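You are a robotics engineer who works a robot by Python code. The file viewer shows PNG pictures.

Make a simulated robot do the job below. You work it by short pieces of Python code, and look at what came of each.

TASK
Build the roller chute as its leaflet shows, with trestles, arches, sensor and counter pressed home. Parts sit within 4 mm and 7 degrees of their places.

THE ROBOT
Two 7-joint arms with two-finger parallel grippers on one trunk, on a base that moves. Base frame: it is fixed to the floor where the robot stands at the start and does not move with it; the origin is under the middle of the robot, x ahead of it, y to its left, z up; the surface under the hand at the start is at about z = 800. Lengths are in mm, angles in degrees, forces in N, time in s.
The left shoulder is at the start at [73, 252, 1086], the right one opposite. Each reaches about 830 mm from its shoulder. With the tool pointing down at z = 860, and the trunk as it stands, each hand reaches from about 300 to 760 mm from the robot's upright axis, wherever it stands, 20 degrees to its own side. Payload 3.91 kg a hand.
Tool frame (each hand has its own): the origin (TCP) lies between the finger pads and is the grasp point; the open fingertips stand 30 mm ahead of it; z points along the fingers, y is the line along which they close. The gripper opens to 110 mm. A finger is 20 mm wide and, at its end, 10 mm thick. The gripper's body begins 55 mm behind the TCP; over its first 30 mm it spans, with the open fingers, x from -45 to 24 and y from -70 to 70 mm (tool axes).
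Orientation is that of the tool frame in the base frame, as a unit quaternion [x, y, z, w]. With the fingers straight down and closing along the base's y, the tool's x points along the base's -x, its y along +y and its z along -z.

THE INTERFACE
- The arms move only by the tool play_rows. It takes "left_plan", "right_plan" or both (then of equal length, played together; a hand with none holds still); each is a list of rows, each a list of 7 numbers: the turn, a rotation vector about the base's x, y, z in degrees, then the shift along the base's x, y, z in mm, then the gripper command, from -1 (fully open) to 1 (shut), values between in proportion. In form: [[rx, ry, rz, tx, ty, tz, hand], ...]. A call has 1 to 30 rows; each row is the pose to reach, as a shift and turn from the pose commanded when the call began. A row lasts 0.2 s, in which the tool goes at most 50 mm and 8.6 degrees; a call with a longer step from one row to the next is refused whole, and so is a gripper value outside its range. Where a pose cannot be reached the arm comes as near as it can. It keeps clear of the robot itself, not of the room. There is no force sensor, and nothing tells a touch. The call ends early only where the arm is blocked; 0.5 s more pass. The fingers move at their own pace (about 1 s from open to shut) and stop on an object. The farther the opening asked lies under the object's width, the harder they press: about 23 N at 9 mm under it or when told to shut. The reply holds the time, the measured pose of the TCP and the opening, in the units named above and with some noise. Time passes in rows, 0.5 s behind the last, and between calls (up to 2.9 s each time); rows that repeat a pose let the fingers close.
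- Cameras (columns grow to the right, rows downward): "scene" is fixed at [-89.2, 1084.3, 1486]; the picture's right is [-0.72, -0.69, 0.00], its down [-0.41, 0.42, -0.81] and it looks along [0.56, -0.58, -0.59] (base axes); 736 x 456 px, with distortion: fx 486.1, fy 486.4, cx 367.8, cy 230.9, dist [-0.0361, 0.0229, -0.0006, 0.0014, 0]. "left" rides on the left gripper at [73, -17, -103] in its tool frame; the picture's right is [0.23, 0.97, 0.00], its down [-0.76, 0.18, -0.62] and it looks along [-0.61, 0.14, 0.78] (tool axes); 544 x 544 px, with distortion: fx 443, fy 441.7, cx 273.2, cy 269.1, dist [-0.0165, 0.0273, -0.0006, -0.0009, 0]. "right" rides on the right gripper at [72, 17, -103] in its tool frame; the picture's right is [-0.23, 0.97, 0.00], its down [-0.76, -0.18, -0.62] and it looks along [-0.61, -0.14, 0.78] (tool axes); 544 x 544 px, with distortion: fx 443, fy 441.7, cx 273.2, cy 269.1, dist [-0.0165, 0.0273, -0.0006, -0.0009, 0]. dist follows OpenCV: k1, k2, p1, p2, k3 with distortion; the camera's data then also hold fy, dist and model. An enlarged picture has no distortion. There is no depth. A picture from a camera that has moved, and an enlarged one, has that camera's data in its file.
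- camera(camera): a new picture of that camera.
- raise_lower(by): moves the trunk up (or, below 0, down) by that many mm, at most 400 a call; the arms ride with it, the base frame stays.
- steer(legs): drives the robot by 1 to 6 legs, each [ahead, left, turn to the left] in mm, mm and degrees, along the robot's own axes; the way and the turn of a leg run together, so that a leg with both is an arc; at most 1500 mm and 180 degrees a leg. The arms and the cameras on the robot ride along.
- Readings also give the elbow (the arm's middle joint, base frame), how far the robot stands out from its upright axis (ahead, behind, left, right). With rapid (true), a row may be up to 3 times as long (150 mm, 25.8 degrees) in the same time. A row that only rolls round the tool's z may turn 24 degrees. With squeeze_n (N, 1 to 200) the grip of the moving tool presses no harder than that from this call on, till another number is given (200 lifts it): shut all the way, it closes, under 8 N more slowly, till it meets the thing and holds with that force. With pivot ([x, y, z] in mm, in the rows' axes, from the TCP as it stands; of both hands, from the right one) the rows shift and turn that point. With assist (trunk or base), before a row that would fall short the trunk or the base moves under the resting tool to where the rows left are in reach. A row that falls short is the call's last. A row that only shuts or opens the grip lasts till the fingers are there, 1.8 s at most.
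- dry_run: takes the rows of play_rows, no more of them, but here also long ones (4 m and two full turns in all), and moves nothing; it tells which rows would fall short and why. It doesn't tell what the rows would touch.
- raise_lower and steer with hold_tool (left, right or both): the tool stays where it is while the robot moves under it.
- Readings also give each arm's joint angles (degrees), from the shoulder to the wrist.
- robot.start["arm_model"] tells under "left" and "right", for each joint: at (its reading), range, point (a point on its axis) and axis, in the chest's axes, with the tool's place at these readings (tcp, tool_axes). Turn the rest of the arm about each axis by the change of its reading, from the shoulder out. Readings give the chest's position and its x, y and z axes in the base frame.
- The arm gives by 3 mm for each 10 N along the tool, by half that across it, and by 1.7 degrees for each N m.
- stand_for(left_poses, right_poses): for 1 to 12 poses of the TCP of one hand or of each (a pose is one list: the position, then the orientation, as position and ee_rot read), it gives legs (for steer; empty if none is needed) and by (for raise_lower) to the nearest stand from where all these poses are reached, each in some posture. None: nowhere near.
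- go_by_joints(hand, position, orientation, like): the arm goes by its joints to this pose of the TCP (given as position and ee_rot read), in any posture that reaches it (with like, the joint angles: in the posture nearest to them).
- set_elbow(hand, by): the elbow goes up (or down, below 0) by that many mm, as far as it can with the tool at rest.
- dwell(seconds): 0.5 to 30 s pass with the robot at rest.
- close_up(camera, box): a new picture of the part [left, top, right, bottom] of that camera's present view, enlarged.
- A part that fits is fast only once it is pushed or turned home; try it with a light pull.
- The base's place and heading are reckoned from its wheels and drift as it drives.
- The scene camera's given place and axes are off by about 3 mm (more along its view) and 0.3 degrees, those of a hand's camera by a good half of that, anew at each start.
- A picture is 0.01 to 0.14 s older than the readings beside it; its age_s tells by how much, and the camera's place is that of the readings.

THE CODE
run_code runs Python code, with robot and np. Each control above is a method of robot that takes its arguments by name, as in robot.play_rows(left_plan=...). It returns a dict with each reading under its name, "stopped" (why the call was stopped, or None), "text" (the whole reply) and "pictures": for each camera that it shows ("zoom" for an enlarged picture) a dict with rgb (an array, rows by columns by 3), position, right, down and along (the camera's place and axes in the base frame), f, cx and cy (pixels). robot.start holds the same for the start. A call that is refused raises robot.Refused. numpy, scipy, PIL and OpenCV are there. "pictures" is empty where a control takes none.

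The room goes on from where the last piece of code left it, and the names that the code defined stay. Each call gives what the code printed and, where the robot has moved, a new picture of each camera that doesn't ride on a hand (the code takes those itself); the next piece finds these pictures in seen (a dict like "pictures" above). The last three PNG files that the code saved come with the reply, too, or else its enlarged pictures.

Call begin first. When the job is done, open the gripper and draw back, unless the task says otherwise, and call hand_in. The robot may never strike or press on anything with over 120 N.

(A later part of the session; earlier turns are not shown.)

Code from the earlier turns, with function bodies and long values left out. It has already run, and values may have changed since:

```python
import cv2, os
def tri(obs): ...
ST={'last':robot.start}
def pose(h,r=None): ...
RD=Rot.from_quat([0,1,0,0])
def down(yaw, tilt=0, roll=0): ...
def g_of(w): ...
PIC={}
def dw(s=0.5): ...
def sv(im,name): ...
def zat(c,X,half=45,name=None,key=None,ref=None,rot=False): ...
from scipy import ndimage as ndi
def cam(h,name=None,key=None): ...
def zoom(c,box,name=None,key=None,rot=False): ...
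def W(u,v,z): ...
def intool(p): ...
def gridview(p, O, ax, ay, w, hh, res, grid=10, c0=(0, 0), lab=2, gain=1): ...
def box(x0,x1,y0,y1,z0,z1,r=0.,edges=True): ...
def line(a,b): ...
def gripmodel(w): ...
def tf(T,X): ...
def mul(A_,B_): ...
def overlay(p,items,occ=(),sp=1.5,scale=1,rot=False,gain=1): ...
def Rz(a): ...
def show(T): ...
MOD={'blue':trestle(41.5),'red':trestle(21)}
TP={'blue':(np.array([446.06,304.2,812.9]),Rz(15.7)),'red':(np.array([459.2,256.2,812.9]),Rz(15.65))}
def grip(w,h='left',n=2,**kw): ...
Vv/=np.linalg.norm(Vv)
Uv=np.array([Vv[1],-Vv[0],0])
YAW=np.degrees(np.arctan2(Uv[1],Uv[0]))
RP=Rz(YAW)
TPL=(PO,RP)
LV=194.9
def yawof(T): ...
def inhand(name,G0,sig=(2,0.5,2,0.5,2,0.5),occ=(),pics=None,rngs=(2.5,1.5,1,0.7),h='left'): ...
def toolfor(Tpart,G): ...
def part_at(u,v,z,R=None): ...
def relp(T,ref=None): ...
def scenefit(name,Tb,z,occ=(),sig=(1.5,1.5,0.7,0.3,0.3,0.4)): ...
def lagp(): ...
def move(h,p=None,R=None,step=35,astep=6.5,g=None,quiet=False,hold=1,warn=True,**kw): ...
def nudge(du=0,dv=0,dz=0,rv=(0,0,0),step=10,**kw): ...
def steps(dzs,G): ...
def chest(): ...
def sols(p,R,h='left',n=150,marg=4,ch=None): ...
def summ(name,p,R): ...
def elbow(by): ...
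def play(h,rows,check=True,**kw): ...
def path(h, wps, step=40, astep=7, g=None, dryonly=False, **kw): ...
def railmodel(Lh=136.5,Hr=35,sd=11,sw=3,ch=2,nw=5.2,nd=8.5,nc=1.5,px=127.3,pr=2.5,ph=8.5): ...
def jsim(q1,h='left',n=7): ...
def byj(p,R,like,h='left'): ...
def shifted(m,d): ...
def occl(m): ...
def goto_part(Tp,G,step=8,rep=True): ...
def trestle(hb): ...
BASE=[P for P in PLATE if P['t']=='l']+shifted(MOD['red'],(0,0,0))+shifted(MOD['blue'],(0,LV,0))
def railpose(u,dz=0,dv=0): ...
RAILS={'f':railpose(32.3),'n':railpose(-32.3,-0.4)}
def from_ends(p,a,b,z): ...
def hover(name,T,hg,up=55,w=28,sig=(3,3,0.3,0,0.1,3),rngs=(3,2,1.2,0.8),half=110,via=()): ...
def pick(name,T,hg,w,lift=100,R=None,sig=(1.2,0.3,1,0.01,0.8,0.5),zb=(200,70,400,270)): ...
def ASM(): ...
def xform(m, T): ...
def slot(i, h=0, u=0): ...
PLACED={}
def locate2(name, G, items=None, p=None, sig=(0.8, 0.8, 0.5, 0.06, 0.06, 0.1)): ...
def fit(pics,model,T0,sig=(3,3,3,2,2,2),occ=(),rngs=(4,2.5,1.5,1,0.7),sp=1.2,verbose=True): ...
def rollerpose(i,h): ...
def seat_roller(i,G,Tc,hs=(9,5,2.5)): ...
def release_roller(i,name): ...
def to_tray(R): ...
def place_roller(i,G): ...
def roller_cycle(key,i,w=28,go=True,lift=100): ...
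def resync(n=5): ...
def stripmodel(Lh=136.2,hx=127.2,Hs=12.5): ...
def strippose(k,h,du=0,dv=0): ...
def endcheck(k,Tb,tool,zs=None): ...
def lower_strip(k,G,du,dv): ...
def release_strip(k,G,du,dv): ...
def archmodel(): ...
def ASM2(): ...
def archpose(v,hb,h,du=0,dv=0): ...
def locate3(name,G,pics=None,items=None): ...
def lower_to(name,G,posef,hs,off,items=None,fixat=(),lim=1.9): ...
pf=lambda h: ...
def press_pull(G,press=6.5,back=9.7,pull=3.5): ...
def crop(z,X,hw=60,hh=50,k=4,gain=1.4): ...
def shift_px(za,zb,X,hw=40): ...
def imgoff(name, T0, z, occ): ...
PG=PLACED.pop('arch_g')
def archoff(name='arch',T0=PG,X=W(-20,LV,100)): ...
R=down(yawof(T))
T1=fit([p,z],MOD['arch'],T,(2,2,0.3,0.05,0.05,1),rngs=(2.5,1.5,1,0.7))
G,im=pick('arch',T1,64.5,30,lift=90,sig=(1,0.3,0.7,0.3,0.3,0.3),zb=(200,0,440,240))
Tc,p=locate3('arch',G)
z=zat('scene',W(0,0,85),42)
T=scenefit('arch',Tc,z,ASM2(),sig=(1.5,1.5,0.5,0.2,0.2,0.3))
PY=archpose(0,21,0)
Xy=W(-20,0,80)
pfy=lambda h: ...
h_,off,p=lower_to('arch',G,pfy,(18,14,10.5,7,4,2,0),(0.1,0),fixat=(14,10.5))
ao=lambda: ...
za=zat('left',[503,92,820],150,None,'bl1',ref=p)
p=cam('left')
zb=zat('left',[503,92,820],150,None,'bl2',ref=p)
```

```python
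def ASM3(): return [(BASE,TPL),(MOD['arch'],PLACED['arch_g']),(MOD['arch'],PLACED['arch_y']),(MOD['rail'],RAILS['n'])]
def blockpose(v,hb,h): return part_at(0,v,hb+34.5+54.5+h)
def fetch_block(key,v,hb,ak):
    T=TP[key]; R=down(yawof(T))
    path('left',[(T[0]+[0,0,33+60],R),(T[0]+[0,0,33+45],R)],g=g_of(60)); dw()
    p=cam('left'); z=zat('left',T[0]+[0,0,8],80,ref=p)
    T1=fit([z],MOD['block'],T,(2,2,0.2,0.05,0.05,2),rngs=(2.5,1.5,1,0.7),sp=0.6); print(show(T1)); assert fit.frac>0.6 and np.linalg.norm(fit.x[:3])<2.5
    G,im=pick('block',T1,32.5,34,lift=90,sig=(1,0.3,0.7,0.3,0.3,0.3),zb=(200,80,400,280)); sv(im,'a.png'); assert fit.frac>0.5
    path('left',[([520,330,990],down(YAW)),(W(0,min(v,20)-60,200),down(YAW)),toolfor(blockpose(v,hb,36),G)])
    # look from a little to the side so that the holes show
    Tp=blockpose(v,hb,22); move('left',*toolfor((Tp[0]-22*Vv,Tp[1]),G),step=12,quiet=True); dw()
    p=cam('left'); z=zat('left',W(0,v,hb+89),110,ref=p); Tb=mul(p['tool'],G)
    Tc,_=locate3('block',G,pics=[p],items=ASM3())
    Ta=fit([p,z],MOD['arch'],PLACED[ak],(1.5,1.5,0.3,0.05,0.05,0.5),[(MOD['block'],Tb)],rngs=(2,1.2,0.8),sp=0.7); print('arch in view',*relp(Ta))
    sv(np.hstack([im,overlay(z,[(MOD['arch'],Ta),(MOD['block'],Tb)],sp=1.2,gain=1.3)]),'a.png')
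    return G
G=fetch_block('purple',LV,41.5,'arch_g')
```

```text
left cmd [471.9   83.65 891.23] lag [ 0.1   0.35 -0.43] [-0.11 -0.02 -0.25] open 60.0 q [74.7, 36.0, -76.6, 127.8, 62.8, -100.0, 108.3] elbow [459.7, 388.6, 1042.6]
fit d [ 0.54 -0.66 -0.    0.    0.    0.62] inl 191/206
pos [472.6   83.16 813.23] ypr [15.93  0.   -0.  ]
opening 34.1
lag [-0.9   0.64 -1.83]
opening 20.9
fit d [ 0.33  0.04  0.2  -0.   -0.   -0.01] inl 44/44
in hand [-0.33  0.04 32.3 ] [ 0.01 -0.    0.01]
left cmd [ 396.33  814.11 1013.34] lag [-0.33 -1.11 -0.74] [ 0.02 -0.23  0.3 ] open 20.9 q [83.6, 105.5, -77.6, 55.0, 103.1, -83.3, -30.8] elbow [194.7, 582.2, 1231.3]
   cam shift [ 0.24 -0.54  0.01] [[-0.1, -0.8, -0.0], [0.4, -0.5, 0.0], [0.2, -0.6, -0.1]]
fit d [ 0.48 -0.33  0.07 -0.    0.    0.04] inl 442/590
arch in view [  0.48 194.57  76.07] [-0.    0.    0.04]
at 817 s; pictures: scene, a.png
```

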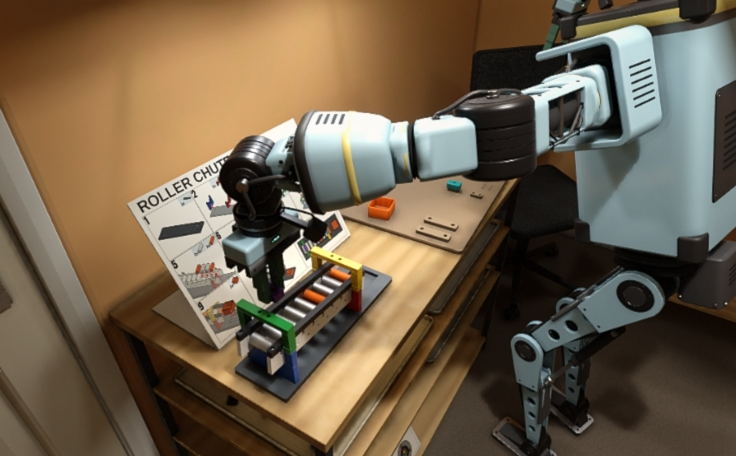

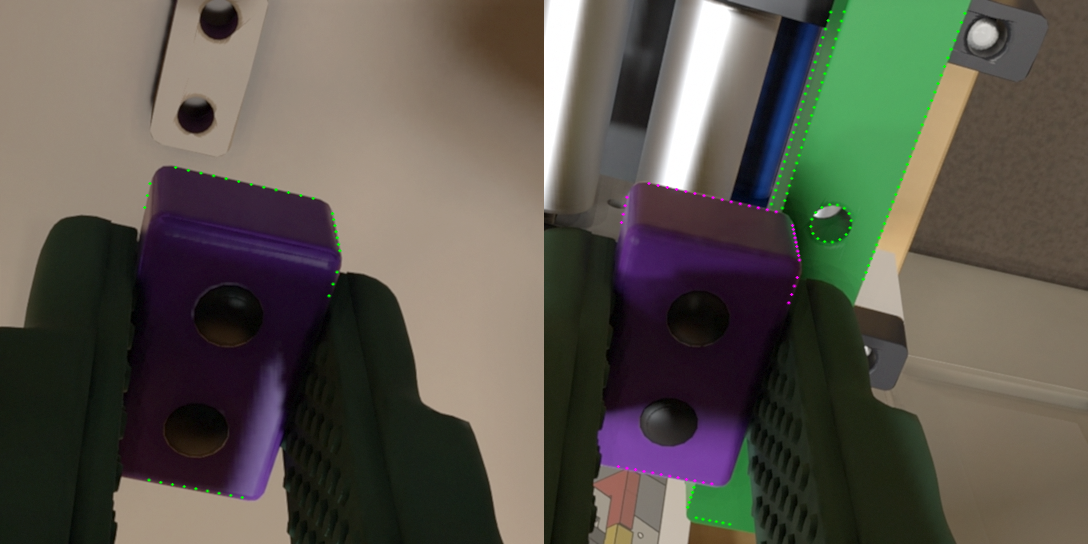

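```python
pb=lambda h:(blockpose(LV,41.5,h)[0]+0.2*Uv+0.15*Vv,RP*Rz(-0.2))
move('left',*toolfor(pb(22),G),step=12,quiet=True)
h_,off,p=lower_to('block',G,pb,(16,12.5,10,8,6,4,2,0),(0,-0.3),items=ASM3(),fixat=(16,12.5,10))
z=zat('scene',W(0,LV,135),38,'a.png')
```

```text
cam shift [ 0.06 -0.37 -0.03] [[-0.1, -0.5, -0.0], [-0.1, -0.4, 0.1], [0.1, -0.6, -0.1]]
 h 16 err [0.34 0.56 0.1 ] lag [-1.22  0.78 -0.44] [-0.03 -0.23 -0.07]
   cam shift [-0.05  0.2  -0.05] [[-0.1, -0.0, -0.0], [-0.1, 0.3, 0.0], [-0.1, -0.2, -0.0]]
 h 12.5 err [ 0.63  0.68 -1.33] lag [-0.03  1.78 -2.04] [-0.03 -0.23 -0.07]
   cam shift [-0.52 -0.72 -0.03] [[-0.1, -0.8, -0.0], [-0.6, -0.7, 0.0], [-0.5, -0.8, -0.1]]
 h 10 err [ 0.01 -0.81 -0.53] lag [-0.43 -0.64 -0.94] [-0.03 -0.23 -0.07]
   cam shift [-0.17 -0.81 -0.03] [[0.1, -0.9, -0.0], [-0.3, -0.8, 0.0], [-0.1, -1.0, -0.1]]
 h 8 err [-0.25 -0.25 -0.08] lag [-0.15 -0.44 -1.14] [-0.03 -0.23 -0.07]
   cam shift [-0.26 -0.3  -0.01] [[-0.0, -0.4, -0.0], [-0.4, -0.3, 0.0], [-0.2, -0.4, -0.1]]
 h 6 err [ 0.22 -0.15 -0.4 ] lag [-0.45  0.55 -1.44] [-0.03 -0.23 -0.07]
   cam shift [-0.34 -0.64 -0.05] [[-0.0, -0.8, -0.0], [-0.5, -0.6, 0.0], [-0.3, -0.8, -0.1]]
 h 4 err [ 0.35 -0.08 -0.29] lag [ 0.33 -0.14 -1.24] [-0.03 -0.23 -0.07]
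   cam shift [-0.94 -0.24 -0.03] [[-0.0, -0.3, -0.0], [-1.0, -0.2, 0.0], [-1.0, -0.5, -0.1]]
 h 2 err [ 0.48 -0.22 -0.89] lag [-0.11  0.68 -1.34] [-0.03 -0.23 -0.07]
   cam shift [-0.34 -0.37 -0.04] [[0.0, -0.6, -0.0], [-0.5, -0.3, 0.0], [-0.3, -0.7, -0.1]]
 h 0 err [0.6  0.14 0.02] lag [ 0.66 -0.   -0.24] [-0.02 -0.12 -0.07]
at 827 s; pictures: scene, a.png
```

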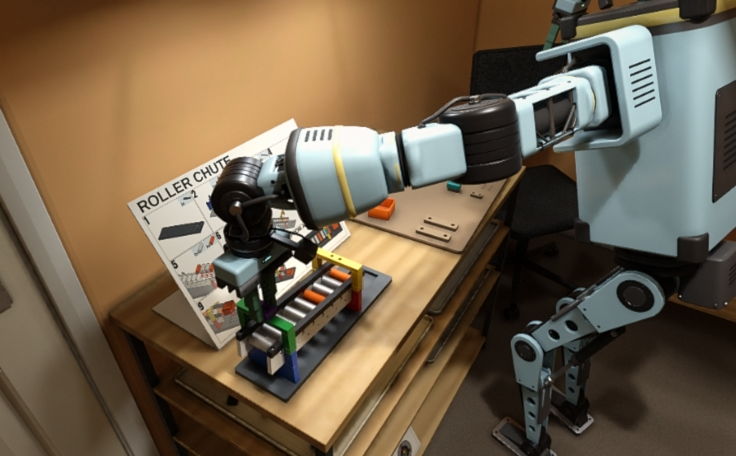

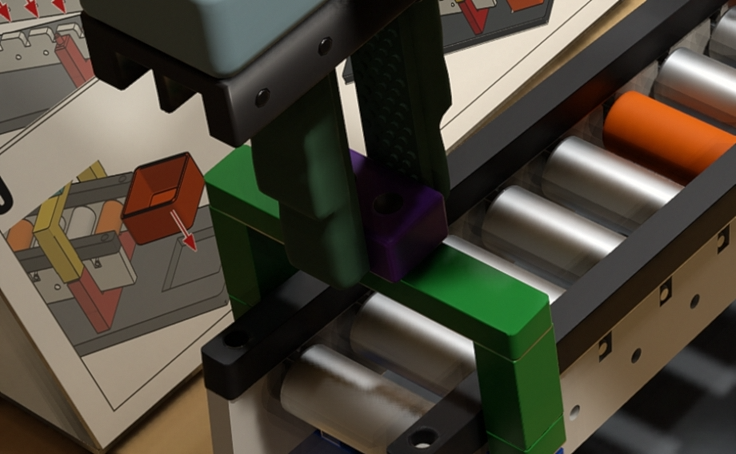

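```python
def press_block(T0,X):
    def bo():
        z=zat('scene',X,38); occ=[(gripmodel(ST['last']['left_opening']),pose('left'))]
        return imgoff('block',T0,z,occ).round(2),z
    print(bo()[0])
    for dz in (-2,-2,-3,-2):
        nudge(0,0,dz,step=3); dw(); print(dz,lagp()[0],bo()[0])
    dw(1.5)
    nudge(0,0,6.5,step=3); dw(); print('relaxed',lagp()[0],bo()[0])
    grip(34,n=3); dw(); o,z0=bo(); print('released',o)
    grip(0,n=7,squeeze_n=1.0); dw(); print('weak grip',bo()[0])
    for k in range(2):
        nudge(0,0,2,step=2); dw(); o,z=bo(); print(k,lagp()[0],o)
    sv(np.hstack([crop(q,tf(T0,[-12,0,3]),65,55,gain=1.8) for q in (z0,z)]),'a.png')
press_block(pb(0),W(0,LV,135))
```

```text
[0.24 1.47]
-2 [ 0.44 -0.06  1.76] [0.35 1.39]
-2 [0.47 0.04 3.76] [0.29 1.34]
-3 [ 0.44 -0.06  6.76] [0.36 1.41]
-2 [ 0.25 -0.02  8.66] [0.37 1.33]
relaxed [0.37 0.06 2.16] [0.28 1.36]
opening 34.2
released [0.18 1.58]
opening 21.9
weak grip [0.12 1.46]
0 [-0.56  0.98 -0.44] [0.12 1.5 ]
1 [ 0.08  0.12 -1.34] [0.11 1.5 ]
at 840 s; pictures: scene, a.png
```

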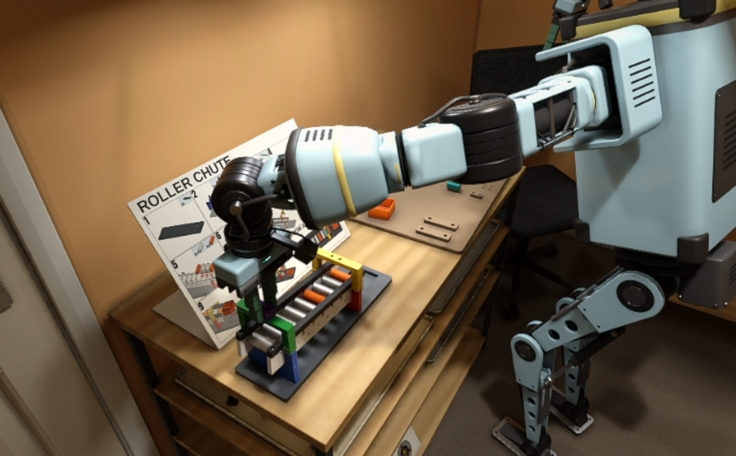

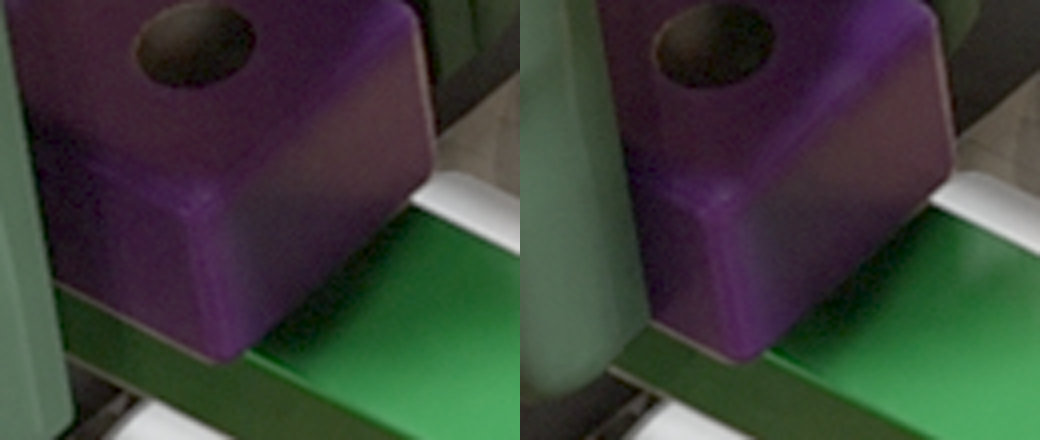

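```python
grip(36,n=4); grip(44,n=2,squeeze_n=200); nudge(0,0,40,step=20); PLACED['block_p']=pb(0)
path('left',[([480,520,1015],down(YAW)),([530,300,980],down(YAW))])
G=fetch_block('teal',0,21,'arch_y')
```

```text
opening 36.1
opening 44.0
left cmd [530. 300. 980.] lag [ 1.  -0.1 -1.8] [0.11 0.01 0.08] open 44.0 q [82.4, 74.9, -65.9, 128.5, 83.1, -92.5, 71.6] elbow [351.2, 548.4, 1159.5]
left cmd [535.   101.13 891.1 ] lag [-0.3  -1.63 -0.9 ] [ 0.32  0.16 -0.03] open 60.0 q [78.9, 38.5, -76.1, 117.9, 66.1, -95.7, 98.2] elbow [467.6, 401.0, 1061.7]
fit d [-0.26 -1.01  0.02 -0.   -0.    0.1 ] inl 190/206
pos [535.02 100.09 813.12] ypr [15.88 -0.   -0.  ]
opening 33.9
lag [ 0.58 -0.09 -0.32]
opening 21.1
fit d [ 0.53  0.03  0.22 -0.    0.   -0.01] inl 41/42
in hand [-0.53  0.03 32.28] [ 0.   -0.    0.01]
left cmd [437.72 623.66 992.83] lag [ 0.08 -0.06 -0.73] [ 0.21  0.14 -0.27] open 21.1 q [80.7, 115.5, -76.9, 104.1, 98.7, -74.3, 8.1] elbow [141.0, 572.3, 1257.6]
   cam shift [-0.17 -0.09  0.02] [[0.0, 0.1, 0.3], [-0.2, -0.3, 0.0], [-0.4, 0.1, 0.0]]
fit d [ 0.04  0.21  0.07 -0.    0.   -0.  ] inl 363/593
arch in view [ 0.04  0.21 55.57] [-0.  0. -0.]
at 861 s; pictures: scene, a.png
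```

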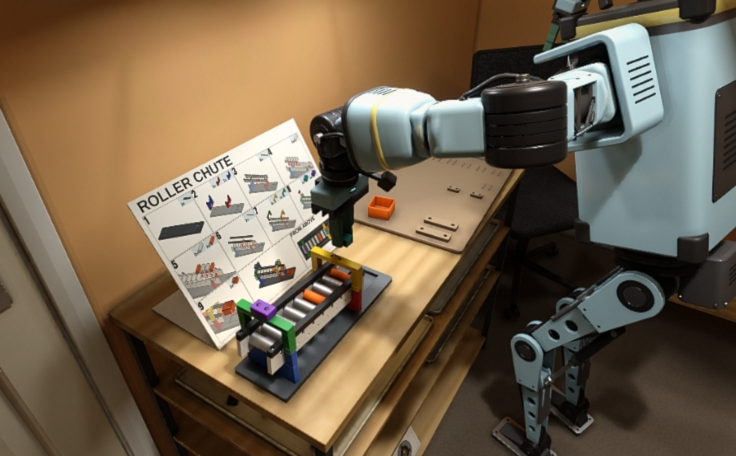

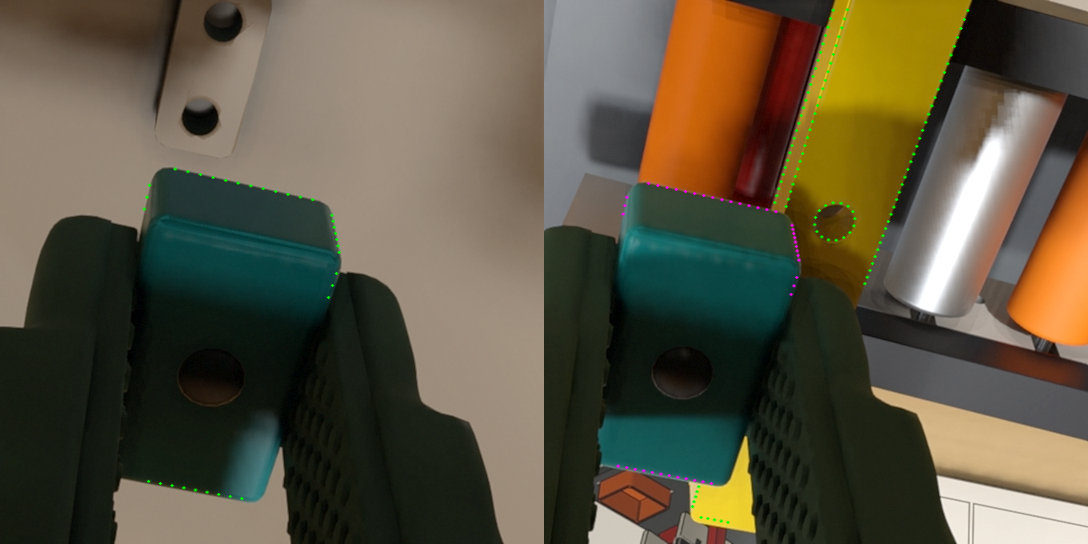

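```python
pt_=lambda h:(blockpose(0,21,h)[0]+0.15*Uv+0.15*Vv,RP*Rz(0.1))
move('left',*toolfor(pt_(22),G),step=12,quiet=True)
h_,off,p=lower_to('block',G,pt_,(16,12.5,10,8,6,4,2,0),(0,0),items=ASM3(),fixat=(16,12.5,10))
assert h_==0
press_block(pt_(0),W(0,0,115))
```

```text
cam shift [ 0.04 -0.47  0.  ] [[0.4, -0.2, 0.1], [-0.2, -0.8, 0.0], [-0.1, 0.0, 0.0]]
 h 16 err [ 0.02  0.46 -0.83] lag [-0.16 -0.11 -1.83] [0.01 0.11 0.2 ]
   cam shift [-0.39 -0.08 -0.13] [[-0.2, 0.2, 0.0], [-0.5, -0.4, -0.0], [-0.5, 0.1, 0.0]]
 h 12.5 err [ 0.68 -0.36 -0.6 ] lag [ 0.25 -0.8  -1.43] [0.01 0.11 0.2 ]
   cam shift [-0.28 -0.58  0.07] [[-0.0, -0.4, 0.1], [-0.5, -0.8, -0.0], [-0.4, -0.3, -0.0]]
 h 10 err [-0.04  0.53 -0.38] lag [ 0.1   0.32 -0.53] [0.01 0.11 0.2 ]
   cam shift [ 0.1  -0.48  0.13] [[0.4, -0.3, 0.2], [-0.1, -0.7, -0.0], [-0.0, -0.1, -0.0]]
 h 8 err [ 0.16  0.56 -0.28] lag [ 0.97  1.   -0.43] [0.01 0.11 0.2 ]
   cam shift [-0.74 -0.79  0.32] [[-0.2, -0.8, 0.2], [-0.8, -0.9, -0.0], [-0.8, -0.4, -0.0]]
 h 6 err [ 0.7   0.24 -0.43] lag [ 0.14 -0.45 -0.23] [-0.02 -0.11  0.2 ]
   cam shift [ 0.19 -0.04 -0.79] [[-0.0, 0.7, -0.1], [0.0, -0.6, 0.0], [-0.0, 0.3, 0.0]]
 h 4 err [ 0.72 -0.4  -2.05] lag [ 1.15  0.45 -2.23] [-0.02 -0.11  0.2 ]
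   cam shift [-0.04 -0.32  0.08] [[0.2, -0.1, 0.2], [-0.3, -0.5, -0.0], [-0.2, -0.1, -0.0]]
 h 2 err [ 0.6  -0.19 -0.58] lag [ 0.5   0.29 -1.33] [-0.   -0.    0.09]
   cam shift [-0.43 -0.2   0.06] [[-0.1, 0.1, 0.2], [-0.6, -0.5, 0.0], [-0.6, 0.1, -0.0]]
 h 0 err [ 0.9  -0.12  0.15] lag [0.63 0.87 0.27] [-0.02 -0.11  0.09]
[-0.06  1.66]
-2 [0.49 0.7  2.27] [0.05 1.62]
-2 [0.49 0.7  4.27] [0.07 1.6 ]
-3 [0.41 0.82 7.27] [0.09 1.57]
-2 [0.41 0.82 9.27] [0.09 1.55]
relaxed [0.49 0.7  2.77] [0.04 1.6 ]
opening 34.2
released [0.24 1.99]
opening 21.5
weak grip [0.25 1.97]
0 [ 0.5   0.29 -3.03] [0.22 2.  ]
1 [-0.12  0.73 -0.73] [-0.16  1.58]
at 884 s; pictures: scene, a.png
```

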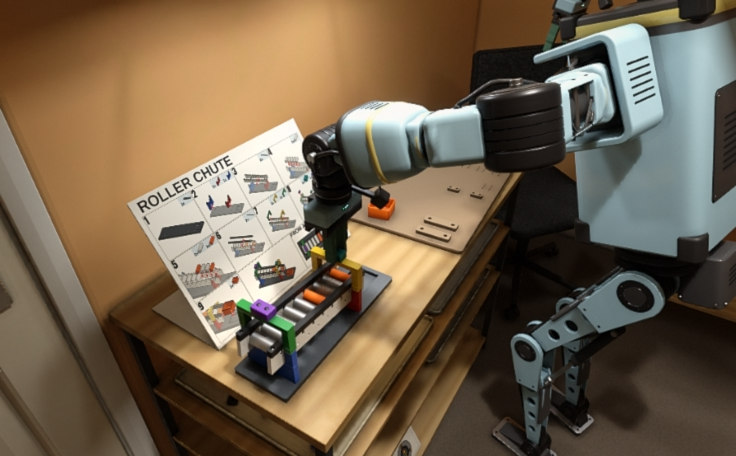

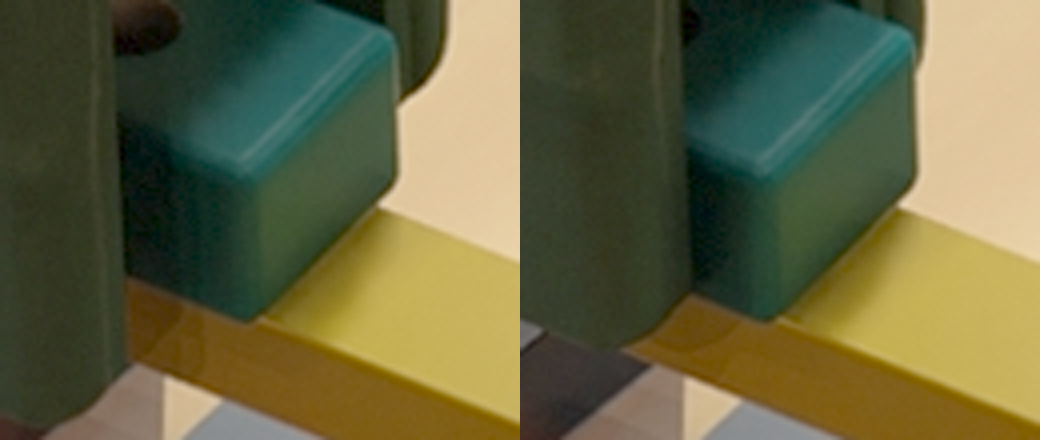

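```python
grip(36,n=4); grip(44,n=2,squeeze_n=200); nudge(0,0,45,step=20); PLACED['block_t']=pt_(0)
A,B,C=PIC['ya1'],PIC['ya2'],PIC['ga1']
c1,e1=tri([(A,466,117),(B,1007-544,184),(C,332,72)]); c2,e2=tri([(A,361,151),(B,916-544,223),(C,237,118)]); print(c1,e1,c2,e2)
path('left',[([520,380,990],down(YAW)),([575,315,935],down(15,0))],g=-1); dw(); p=cam('left',None,'bin1'); z=zat('left',[597,325,820],100,None,'bin1z',ref=p)
sv(np.hstack([z['rgb'],gridview(z,[597,325,c1[2]],[0,-1,0],[1,0,0],544,544,0.2,5,(0,0),2,1)]),'a.png')
```

```text
opening 36.3
opening 43.9
[595.13 341.48 892.63] [14.44, 10.29, 13.26] [595.94 307.41 887.03] [21.61, 16.53, 14.17]
left cmd [575. 315. 935.] lag [ 0.2  0.4 -0.2] [ 0.1   0.13 -0.07] open 110.1 q [79.4, 70.9, -68.1, 117.0, 78.4, -88.4, 66.5] elbow [363.5, 540.5, 1138.3]
at 890 s; pictures: scene, a.png
```

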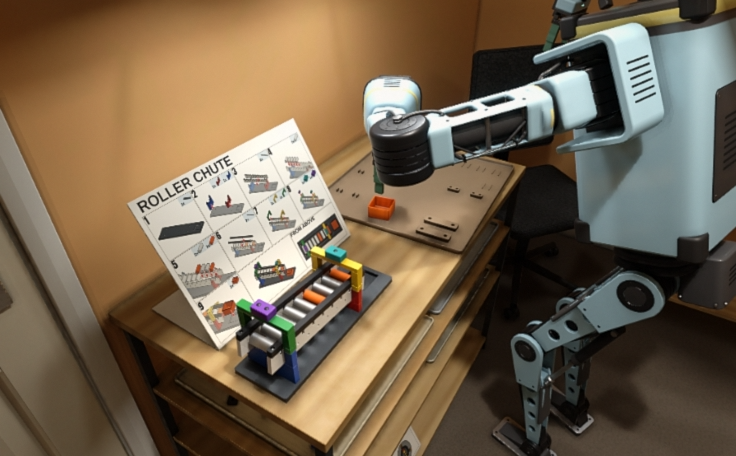

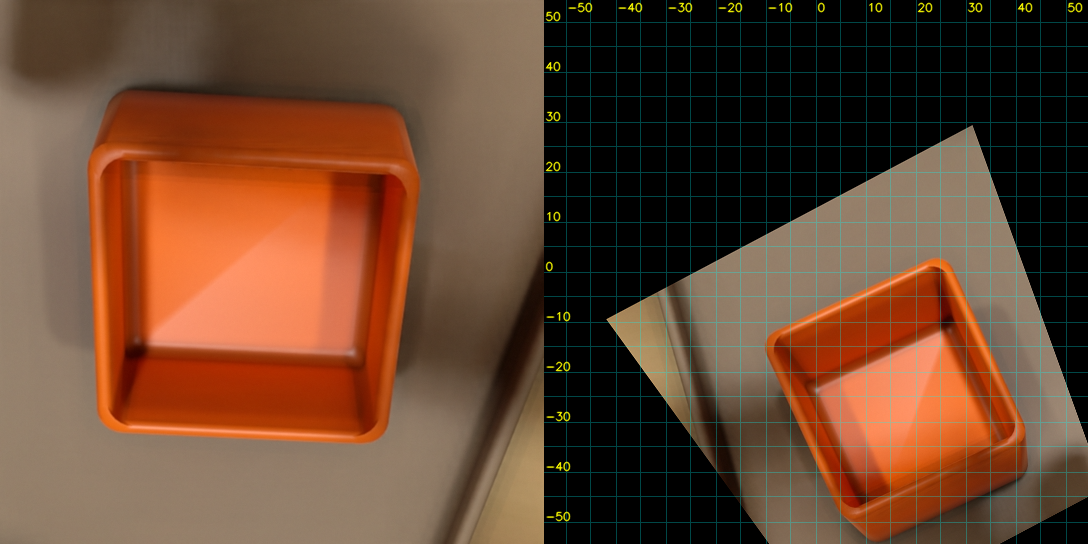

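```python
z=PIC['bin1z']
c1,e1=tri([(z,380,439),(B,1007-544,184),(C,332,72)]); c2,e2=tri([(z,103,428),(B,916-544,223),(C,237,118)]); print(c1,e1,c2,e2)
d=c1-c2; yb=np.degrees(np.arctan2(d[1],d[0]))-90; cb=(c1+c2)/2-27*Rz(yb).apply([1,0,0]); print(cb,yb)
def binmodel(a,b,H): 
    m=[box(-a,a,-b,b,0,H,0,edges=False)]; out=[]
    for s_ in (-1,1):
        out+=[box(s_*(a-2.4),s_*a,-b+4,b-4,0,H,1.0),box(-a+4,a-4,s_*(b-2.4),s_*b,0,H,1.0)]
    return [P for P in out]
best=[]
for a in (26.5,27.25,28):
    for H in (28,30,32):
        T=fit([z,A,B,C],binmodel(a,a,H),(np.array([cb[0],cb[1],804.]),Rz(yb)),(3,3,0.3,0.05,0.05,3),rngs=(3,2,1,0.7),verbose=False); best.append((fit.frac,a,H,T))
for b in best: print(round(b[0],2),b[1],b[2],show(b[3]))
_,a,H,T=max(best,key=lambda b:b[0]); MOD['bin']=binmodel(a,a,H); TP['bin']=T
sv(np.hstack([overlay(z,[(MOD['bin'],T)]),gridview(z,T[0]+[0,0,H-1],T[1].apply([0,-1,0]),T[1].apply([1,0,0]),544,544,0.125,2,(0,0),2,1)]),'a.png')
```

```text
[611.09 357.19 837.26] [0.6, 0.65, 0.33] [635.62 308.45 834.23] [0.69, 0.45, 0.63]
[599.24 320.68 835.75] 26.71637963885823
0.37 26.5 28 pos [600.08 321.05 804.01] ypr [25.25  0.    0.  ]
0.41 26.5 30 pos [599.87 321.45 803.91] ypr [24.78  0.   -0.  ]
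0.31 26.5 32 pos [599.25 320.57 804.09] ypr [26.79 -0.   -0.  ]
0.34 27.25 28 pos [598.97 321.53 804.03] ypr [24.99 -0.    0.  ]
0.45 27.25 30 pos [598.72 321.83 804.05] ypr [24.77 -0.01  0.  ]
0.42 27.25 32 pos [598.3  320.42 803.89] ypr [24.87 -0.   -0.  ]
0.48 28 28 pos [598.39 321.34 803.89] ypr [24.66  0.   -0.  ]
0.4 28 30 pos [598.2  321.47 803.98] ypr [25.21 -0.    0.  ]
0.44 28 32 pos [598.33 321.34 803.99] ypr [24.53  0.   -0.  ]
at 890 s; pictures: a.png
```

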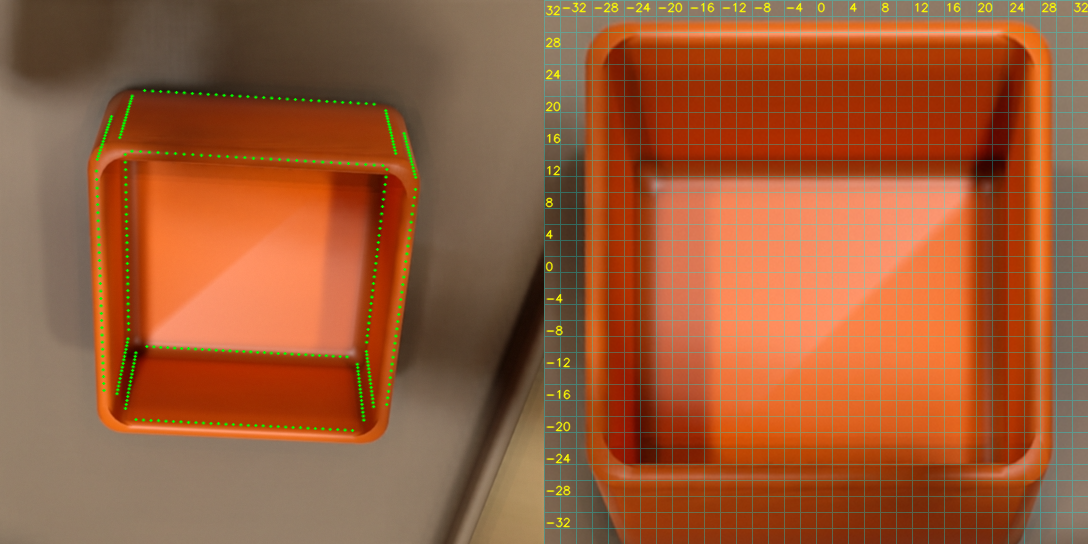

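```python
path('left',[([600,300,925],down(100,0))]); dw(); p=cam('left',None,'bin2'); z2=zat('left',[599,321,820],100,None,'bin2z',ref=p)
def binmodel(a,b,H,tp=0):
    m=[box(-a+0.6+tp,a-0.6-tp,-b+0.6+tp,b-0.6-tp,0.5,H-0.6,0,edges=False)]
    for s_ in (-1,1):
        for z_,k in ((H-0.3,0.2),(0.3,0.2+tp)):
            m+=[line((s_*(a-k),-b+5,z_),(s_*(a-k),b-5,z_)),line((-a+5,s_*(b-k),z_),(a-5,s_*(b-k),z_))]
    return m
best=[]
for a in (27.5,28,28.5,29):
    for H in (30.5,32,33.5):
        for tp in (0,1):
            T=fit([z,z2],binmodel(a,a,H,tp),(np.array([599,321,804.]),Rz(24.8)),(3,3,0.3,0.05,0.05,3),rngs=(2.5,1.5,0.8),verbose=False); best.append((round(fit.frac,2),a,H,tp,T))
best.sort(key=lambda b:-b[0])
for b in best[:6]: print(b[:4],show(b[4]))
_,a,H,tp,T=best[0]; MOD['bin']=binmodel(a,a,H,tp); TP['bin']=T
sv(np.hstack([overlay(q,[(MOD['bin'],T)]) for q in (z,z2)]),'a.png')
```

```text
left cmd [600. 300. 925.] lag [-0.3 -0.1 -0.3] [ 0.34 -0.13  0.07] open 110.1 q [76.5, 65.0, -64.4, 111.8, 75.5, -90.5, 151.0] elbow [381.4, 516.6, 1119.4]
(np.float64(0.79), 28, 32, 0) pos [598.38 321.46 804.05] ypr [24.55  0.    0.  ]
(np.float64(0.74), 27.5, 33.5, 1) pos [598.98 319.84 803.98] ypr [24.82 -0.   -0.  ]
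(np.float64(0.71), 27.5, 30.5, 1) pos [598.68 321.82 803.78] ypr [24.82 -0.    0.  ]
(np.float64(0.7), 27.5, 33.5, 0) pos [598.72 320.27 804.15] ypr [24.76  0.   -0.  ]
(np.float64(0.68), 28, 33.5, 0) pos [598.77 321.1  803.91] ypr [24.59  0.    0.  ]
(np.float64(0.68), 28.5, 30.5, 0) pos [598.74 321.62 803.95] ypr [24.6  0.   0. ]
at 894 s; pictures: scene, a.png
```

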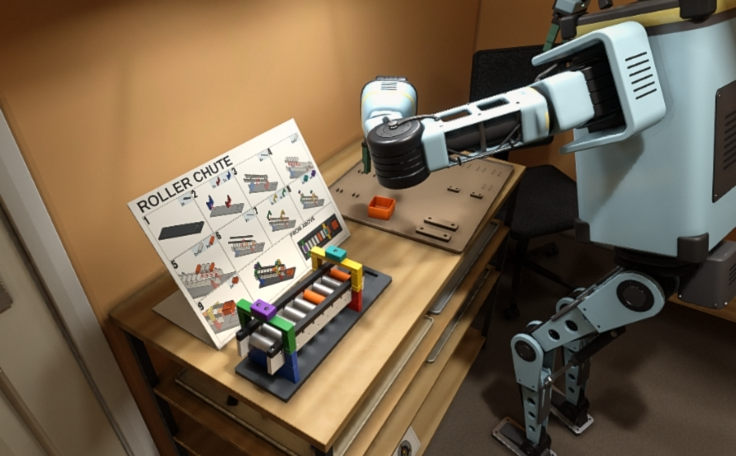

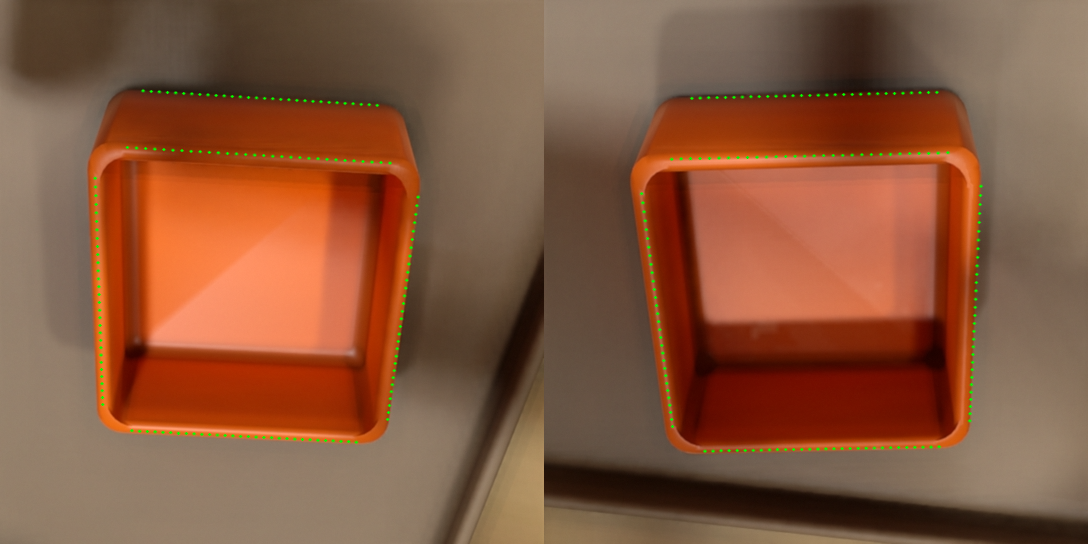

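```python
def omask(p):
    im=cv2.GaussianBlur(p['rgb'],(0,0),0.8).astype(np.float32); s_=(im[...,0]-im[...,2])/(im[...,0]+im[...,2]+8)
    m=(s_>0.42).astype(np.uint8); m=ndi.binary_fill_holes(m); q={k:v for k,v in p.items() if k!='lg'}; q['rgb']=np.repeat((m*200).astype(np.uint8)[...,None],3,2); return q
ms=[omask(q) for q in (z,z2)]
best=[]
for a in (28,28.4,28.8):
    for H in (30.5,32,33.5):
        for tp in (0,1):
            T=fit(ms,binmodel(a,a,H,tp),(np.array([599,321,804.]),Rz(24.7)),(3,3,0.3,0.05,0.05,3),rngs=(2.5,1.5,0.8),verbose=False); best.append((round(float(fit.frac),2),a,H,tp,T))
best.sort(key=lambda b:-b[0])
for b in best[:6]: print(b[:4],show(b[4]))
_,a,H,tp,T=best[0]; MOD['bin']=binmodel(a,a,H,tp); TP['bin']=T
sv(np.hstack([overlay(q,[(MOD['bin'],T)]) for q in (z,z2)]),'a.png')
R=down(yawof(T)+90); print(path('left',[(T[0]+[0,0,90],R),(T[0]+[0,0,44],R)],dryonly=True))
```

```text
(0.6, 28.8, 32, 0) pos [599.22 321.41 804.01] ypr [24.72  0.    0.  ]
(0.58, 28.4, 32, 0) pos [598.51 321.64 803.89] ypr [24.82  0.    0.  ]
(0.58, 28.8, 32, 1) pos [599.29 321.41 804.04] ypr [24.78 -0.   -0.  ]
(0.5, 28.4, 33.5, 1) pos [597.96 320.45 803.86] ypr [24.79  0.   -0.  ]
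(0.48, 28.8, 30.5, 0) pos [598.69 322.18 804.02] ypr [24.74  0.   -0.  ]
(0.47, 28, 33.5, 0) pos [598.29 321.09 803.81] ypr [24.9  0.   0. ]
every row is in reach
at 894 s; pictures: scene, a.png
```

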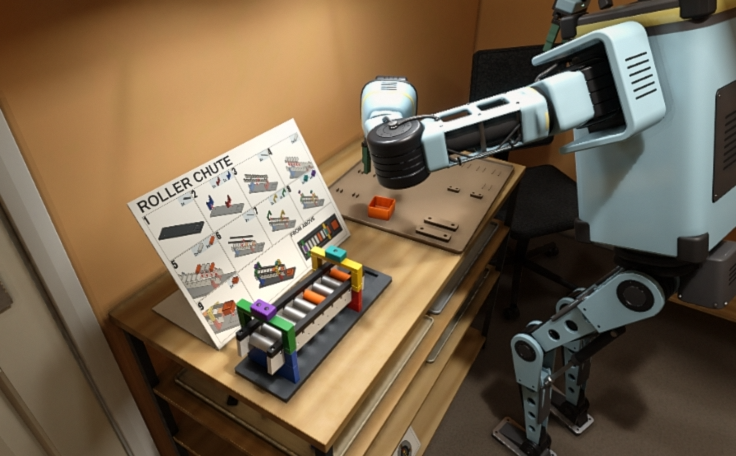

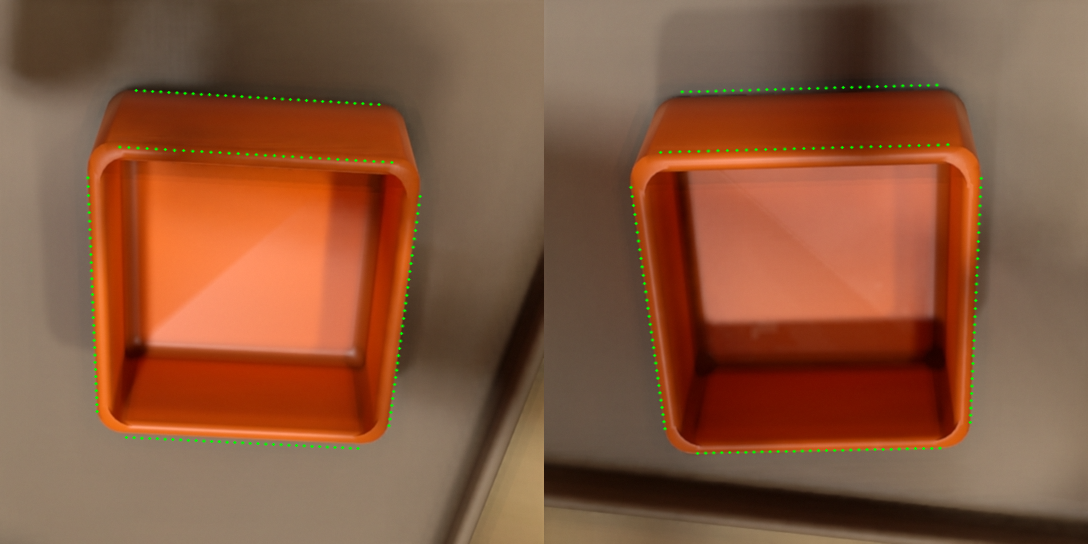

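```python
MOD['bin']=binmodel(28.4,28.4,32); T=(np.array([598.8,321.5,804.]),Rz(24.75)); R=down(24.75)
path('left',[(T[0]+[0,0,110],R)],g=g_of(72))
g=T[0]+[0,0,44]; move('left',g+[0,0,25],R,step=20,quiet=True); move('left',g,R,step=10); grip(0,n=3); dw()
move('left',g+[0,0,6],R,step=3,quiet=True); move('left',g+[0,0,90],R,step=25,quiet=True); dw()
zb_=zoom('left',(140,10,460,330)); G,qs=inhand('bin',(np.array([0,0,44.]),RD),sig=(1.5,0.3,0.7,0.3,0.3,0.3),pics=[omask(zb_)])
im=overlay(intool(zb_),[(MOD['bin'],G)])
pbin=lambda h:(W(0,-80.95,-8+h),RP*Rz(90))
path('left',[([520,400,960],down(70)),(W(0,-110,150),down(YAW+90)),toolfor(pbin(70),G)])
move('left',*toolfor(pbin(22),G),step=15); dw()
Tc,p=locate3('bin',G,items=[(BASE,TPL)]); print(*relp(Tc),'want',relp(pbin(22))[0])
sv(np.hstack([im,overlay(p,[(MOD['bin'],mul(p['tool'],G)),(BASE,TPL)],ASM2()[1:])]),'a.png')
```

```text
left cmd [598.8 321.5 914. ] lag [ 0.2 -0.4 -2.1] [-0.16  0.2  -0.15] open 71.9 q [77.6, 68.1, -67.9, 110.7, 76.5, -86.6, 72.4] elbow [369.7, 529.6, 1129.0]
left cmd [598.8 321.5 848. ] lag [-0.8  0.  -1.9] [-0.16  0.2  -0.04] open 71.9 q [73.1, 65.7, -72.6, 106.1, 71.5, -78.5, 71.9]
opening 55.8
fit d [ 0.41  0.05 -0.15  0.01  0.01 -0.02] inl 86/145
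in hand [-0.41  0.05 44.15] [-0.01  0.01  0.02]
left cmd [455.62 544.32 920.69] lag [-1.22  0.18 -0.09] [0.05 0.26 0.16] open 55.8 q [72.2, 108.9, -79.2, 114.3, 90.5, -62.7, 116.0] elbow [183.2, 580.2, 1251.1]
left cmd [455.62 544.32 872.69] lag [-0.42 -0.22  1.01] [-0.04  0.33  0.16] open 55.8 q [69.0, 104.7, -83.5, 111.3, 87.1, -55.9, 117.7]
   cam shift [0.8  0.11 0.26] [[0.8, 0.1, 0.3]]
[ -0.91 -80.65  13.73] [ 0.38  0.04 90.15] want [  0.   -80.95  14.  ]
at 908 s; pictures: scene, a.png
```

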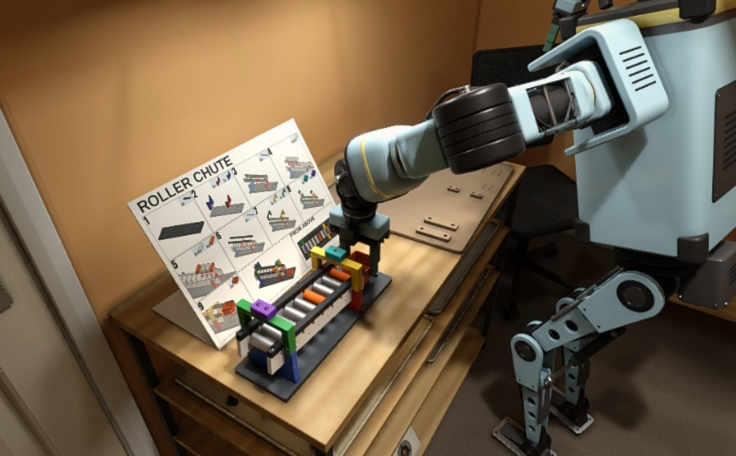

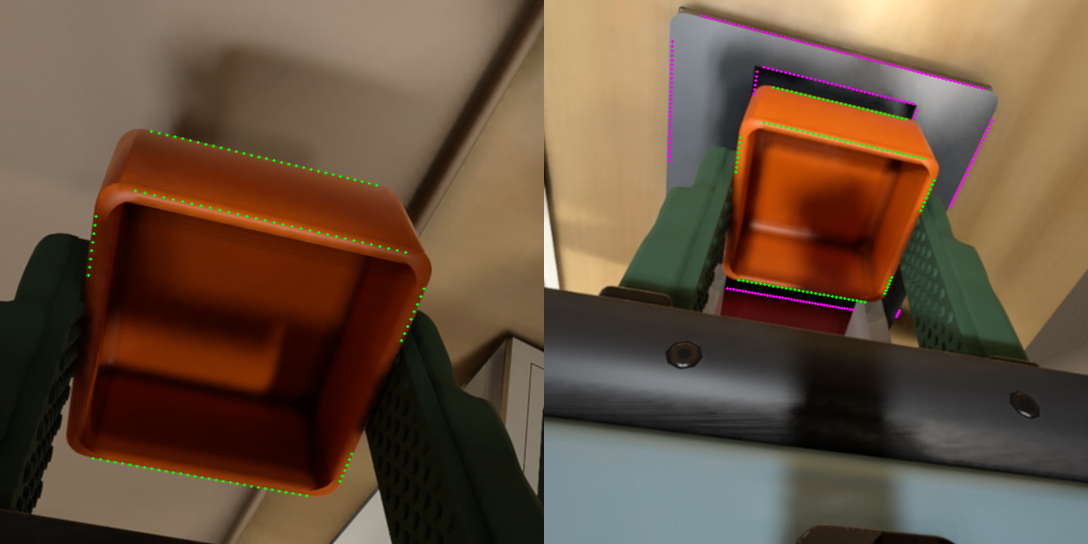

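```python
h_,off,p=lower_to('bin',G,pbin,(16,12,9.5,7,5,3,1,-1,-3,-5),(0.7,-0.2),items=[(BASE,TPL)],fixat=(16,12,9.5))
z=zat('scene',W(0,-81,10),38,'a.png')
```

```text
cam shift [ 0.38 -0.34  0.07] [[0.4, -0.3, 0.1]]
 h 16 err [ 0.64 -0.25 -0.72] lag [ 0.31 -0.24 -1.39] [0.03 0.33 0.16]
   cam shift [ 0.35 -0.06  0.08] [[0.4, -0.1, 0.1]]
 h 12 err [ 0.11  0.65 -0.45] lag [ 0.83  1.31 -0.49] [0.03 0.33 0.16]
   cam shift [ 0.73 -0.3   0.19] [[0.7, -0.3, 0.2]]
 h 9.5 err [-0.6   0.15 -0.4 ] lag [-0.35 -0.21 -0.99] [0.03 0.33 0.16]
   cam shift [-0.14  0.13 -0.05] [[-0.1, 0.1, -0.0]]
 h 7 err [ 0.73 -0.39  0.18] lag [0.01 0.65 0.41] [-0.09 -0.06  0.16]
   cam shift [ 0.16 -0.37 -0.42] [[0.2, -0.4, -0.4]]
 h 5 err [ 0.71 -0.37  1.72] lag [-0.04  0.86  2.31] [-0.42 -0.03  0.09]
   cam shift [ 0.33 -0.23  0.1 ] [[0.3, -0.2, 0.1]]
 h 3 err [ 0.71 -0.46  4.  ] lag [-0.04  0.86  4.21] [-0.33  0.05  0.09]
contact
at 915 s; pictures: scene, a.png
```

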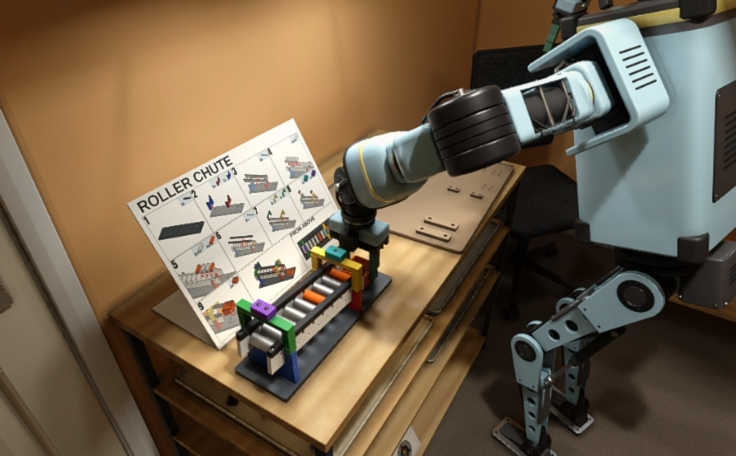

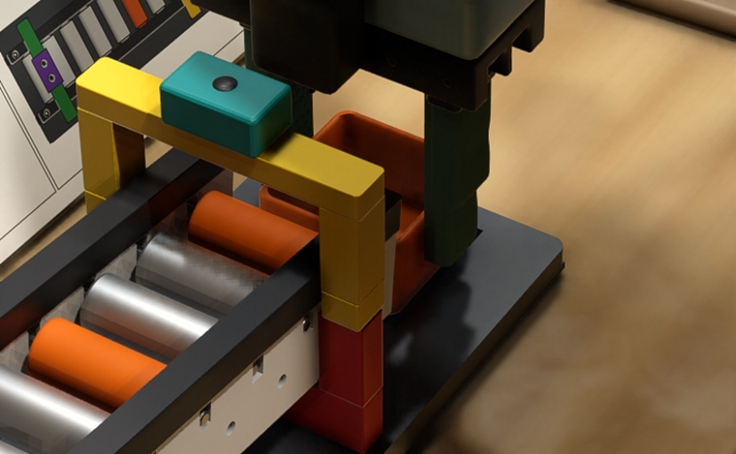

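```python
print(off)
off2=off+[-0.9,0.6]
move('left',*toolfor((pbin(9.5)[0]+RP.apply([*off,0]),pbin(0)[1]),G),step=3,quiet=True)
h_,off,p=lower_to('bin',G,pbin,(9.5,7,5,3,1,-1,-3,-5),off2,items=[(BASE,TPL)])
z=zat('scene',W(0,-81,10),38,'a.png')
```

```text
[ 0.59 -0.59]
   cam shift [ 0.38 -0.26  0.07] [[0.4, -0.3, 0.1]]
 h 9.5 err [-0.28  0.92 -0.32] lag [ 0.32  1.1  -0.79] [0.01 0.17 0.09]
   cam shift [ 0.12 -0.23  0.23] [[0.1, -0.2, 0.2]]
 h 7 err [-0.22  0.94 -0.84] lag [ 1.02  1.46 -1.19] [0.01 0.17 0.09]
   cam shift [ 0.35 -0.28  0.1 ] [[0.3, -0.3, 0.1]]
 h 5 err [-0.18  0.92 -0.42] lag [0.42 1.08 0.21] [0.01 0.17 0.09]
   cam shift [ 0.14 -0.19  0.07] [[0.1, -0.2, 0.1]]
 h 3 err [-0.11  0.92 -0.46] lag [ 0.6   1.44 -1.09] [0.01 0.17 0.09]
   cam shift [ 0.76 -0.01  0.16] [[0.8, -0.0, 0.2]]
 h 1 err [-1.02  0.33 -0.57] lag [-0.68  0.7   0.51] [0.01 0.17 0.09]
   cam shift [ 0.56 -0.13  0.22] [[0.6, -0.1, 0.2]]
 h -1 err [-1.03  0.31 -0.57] lag [-1.15 -0.02 -1.19] [0.01 0.17 0.09]
   cam shift [ 0.52 -0.2  -0.24] [[0.5, -0.2, -0.2]]
 h -3 err [-0.91  0.36  1.01] lag [-1.13  0.08  0.71] [-0.08  0.1  -0.  ]
   cam shift [ 0.48 -0.11  0.1 ] [[0.5, -0.1, 0.1]]
 h -5 err [-0.86  0.28  3.1 ] lag [-1.05 -0.04  2.61] [-0.08  0.1  -0.  ]
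contact
at 924 s; pictures: scene, a.png
```

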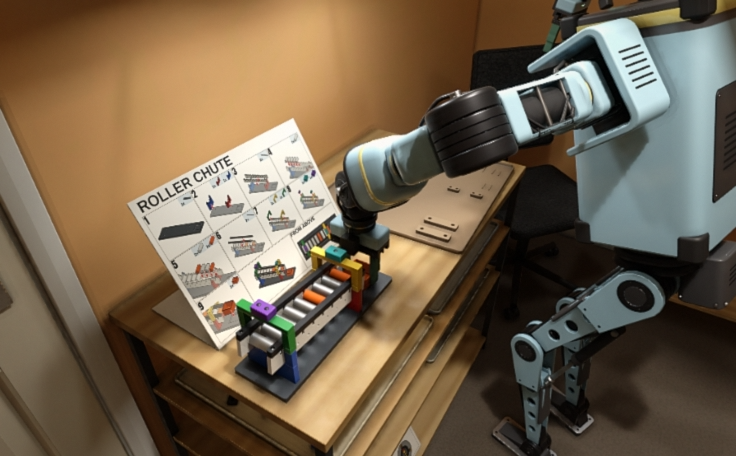

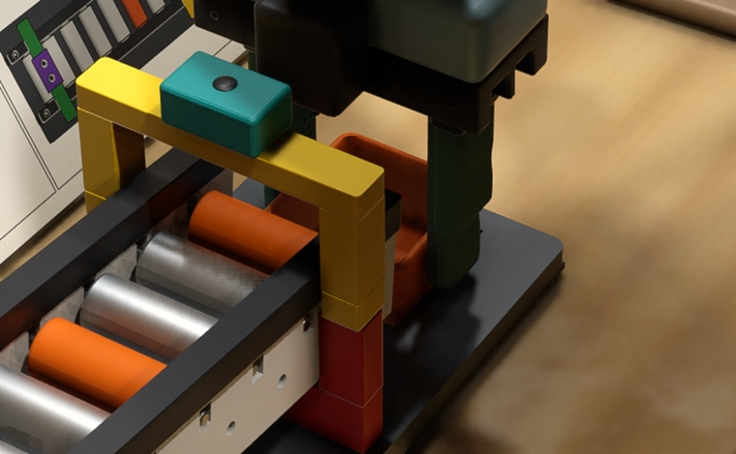

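```python
nudge(0,0,2.5); grip(72,n=3); nudge(0,-3,45,step=15); nudge(0,-15,80,step=25); PLACED['bin_1']=pbin(-1)
path('left',[(W(0,-60,215),down(YAW+45)),(W(15,-30,215),down(YAW,8))],g=-1); dw(); pa=cam('left',None,'fa')
path('left',[(W(15,130,225),down(YAW,8))]); dw(); pb_=cam('left',None,'fb')
sv(np.hstack([q['rgb'][:330][::-1,::-1] for q in (pb_,pa)]),'a.png')
zoom('scene',[222,240,400,405],'b.png')
```

```text
opening 72.1
left cmd [ 459.28  597.69 1029.55] lag [-0.28 -0.19 -0.25] [-0.42  0.03 -0.21] open 110.2 q [79.4, 109.0, -66.4, 101.2, 100.4, -90.8, 12.9] elbow [178.3, 580.2, 1251.5]
left cmd [ 425.15  754.01 1039.55] lag [-1.35  0.19 -0.95] [-0.42  0.03 -0.21] open 110.2 q [78.4, 105.0, -66.8, 66.3, 97.7, -94.3, -18.0] elbow [202.2, 579.4, 1241.5]
at 934 s; pictures: scene, a.png, b.png
```

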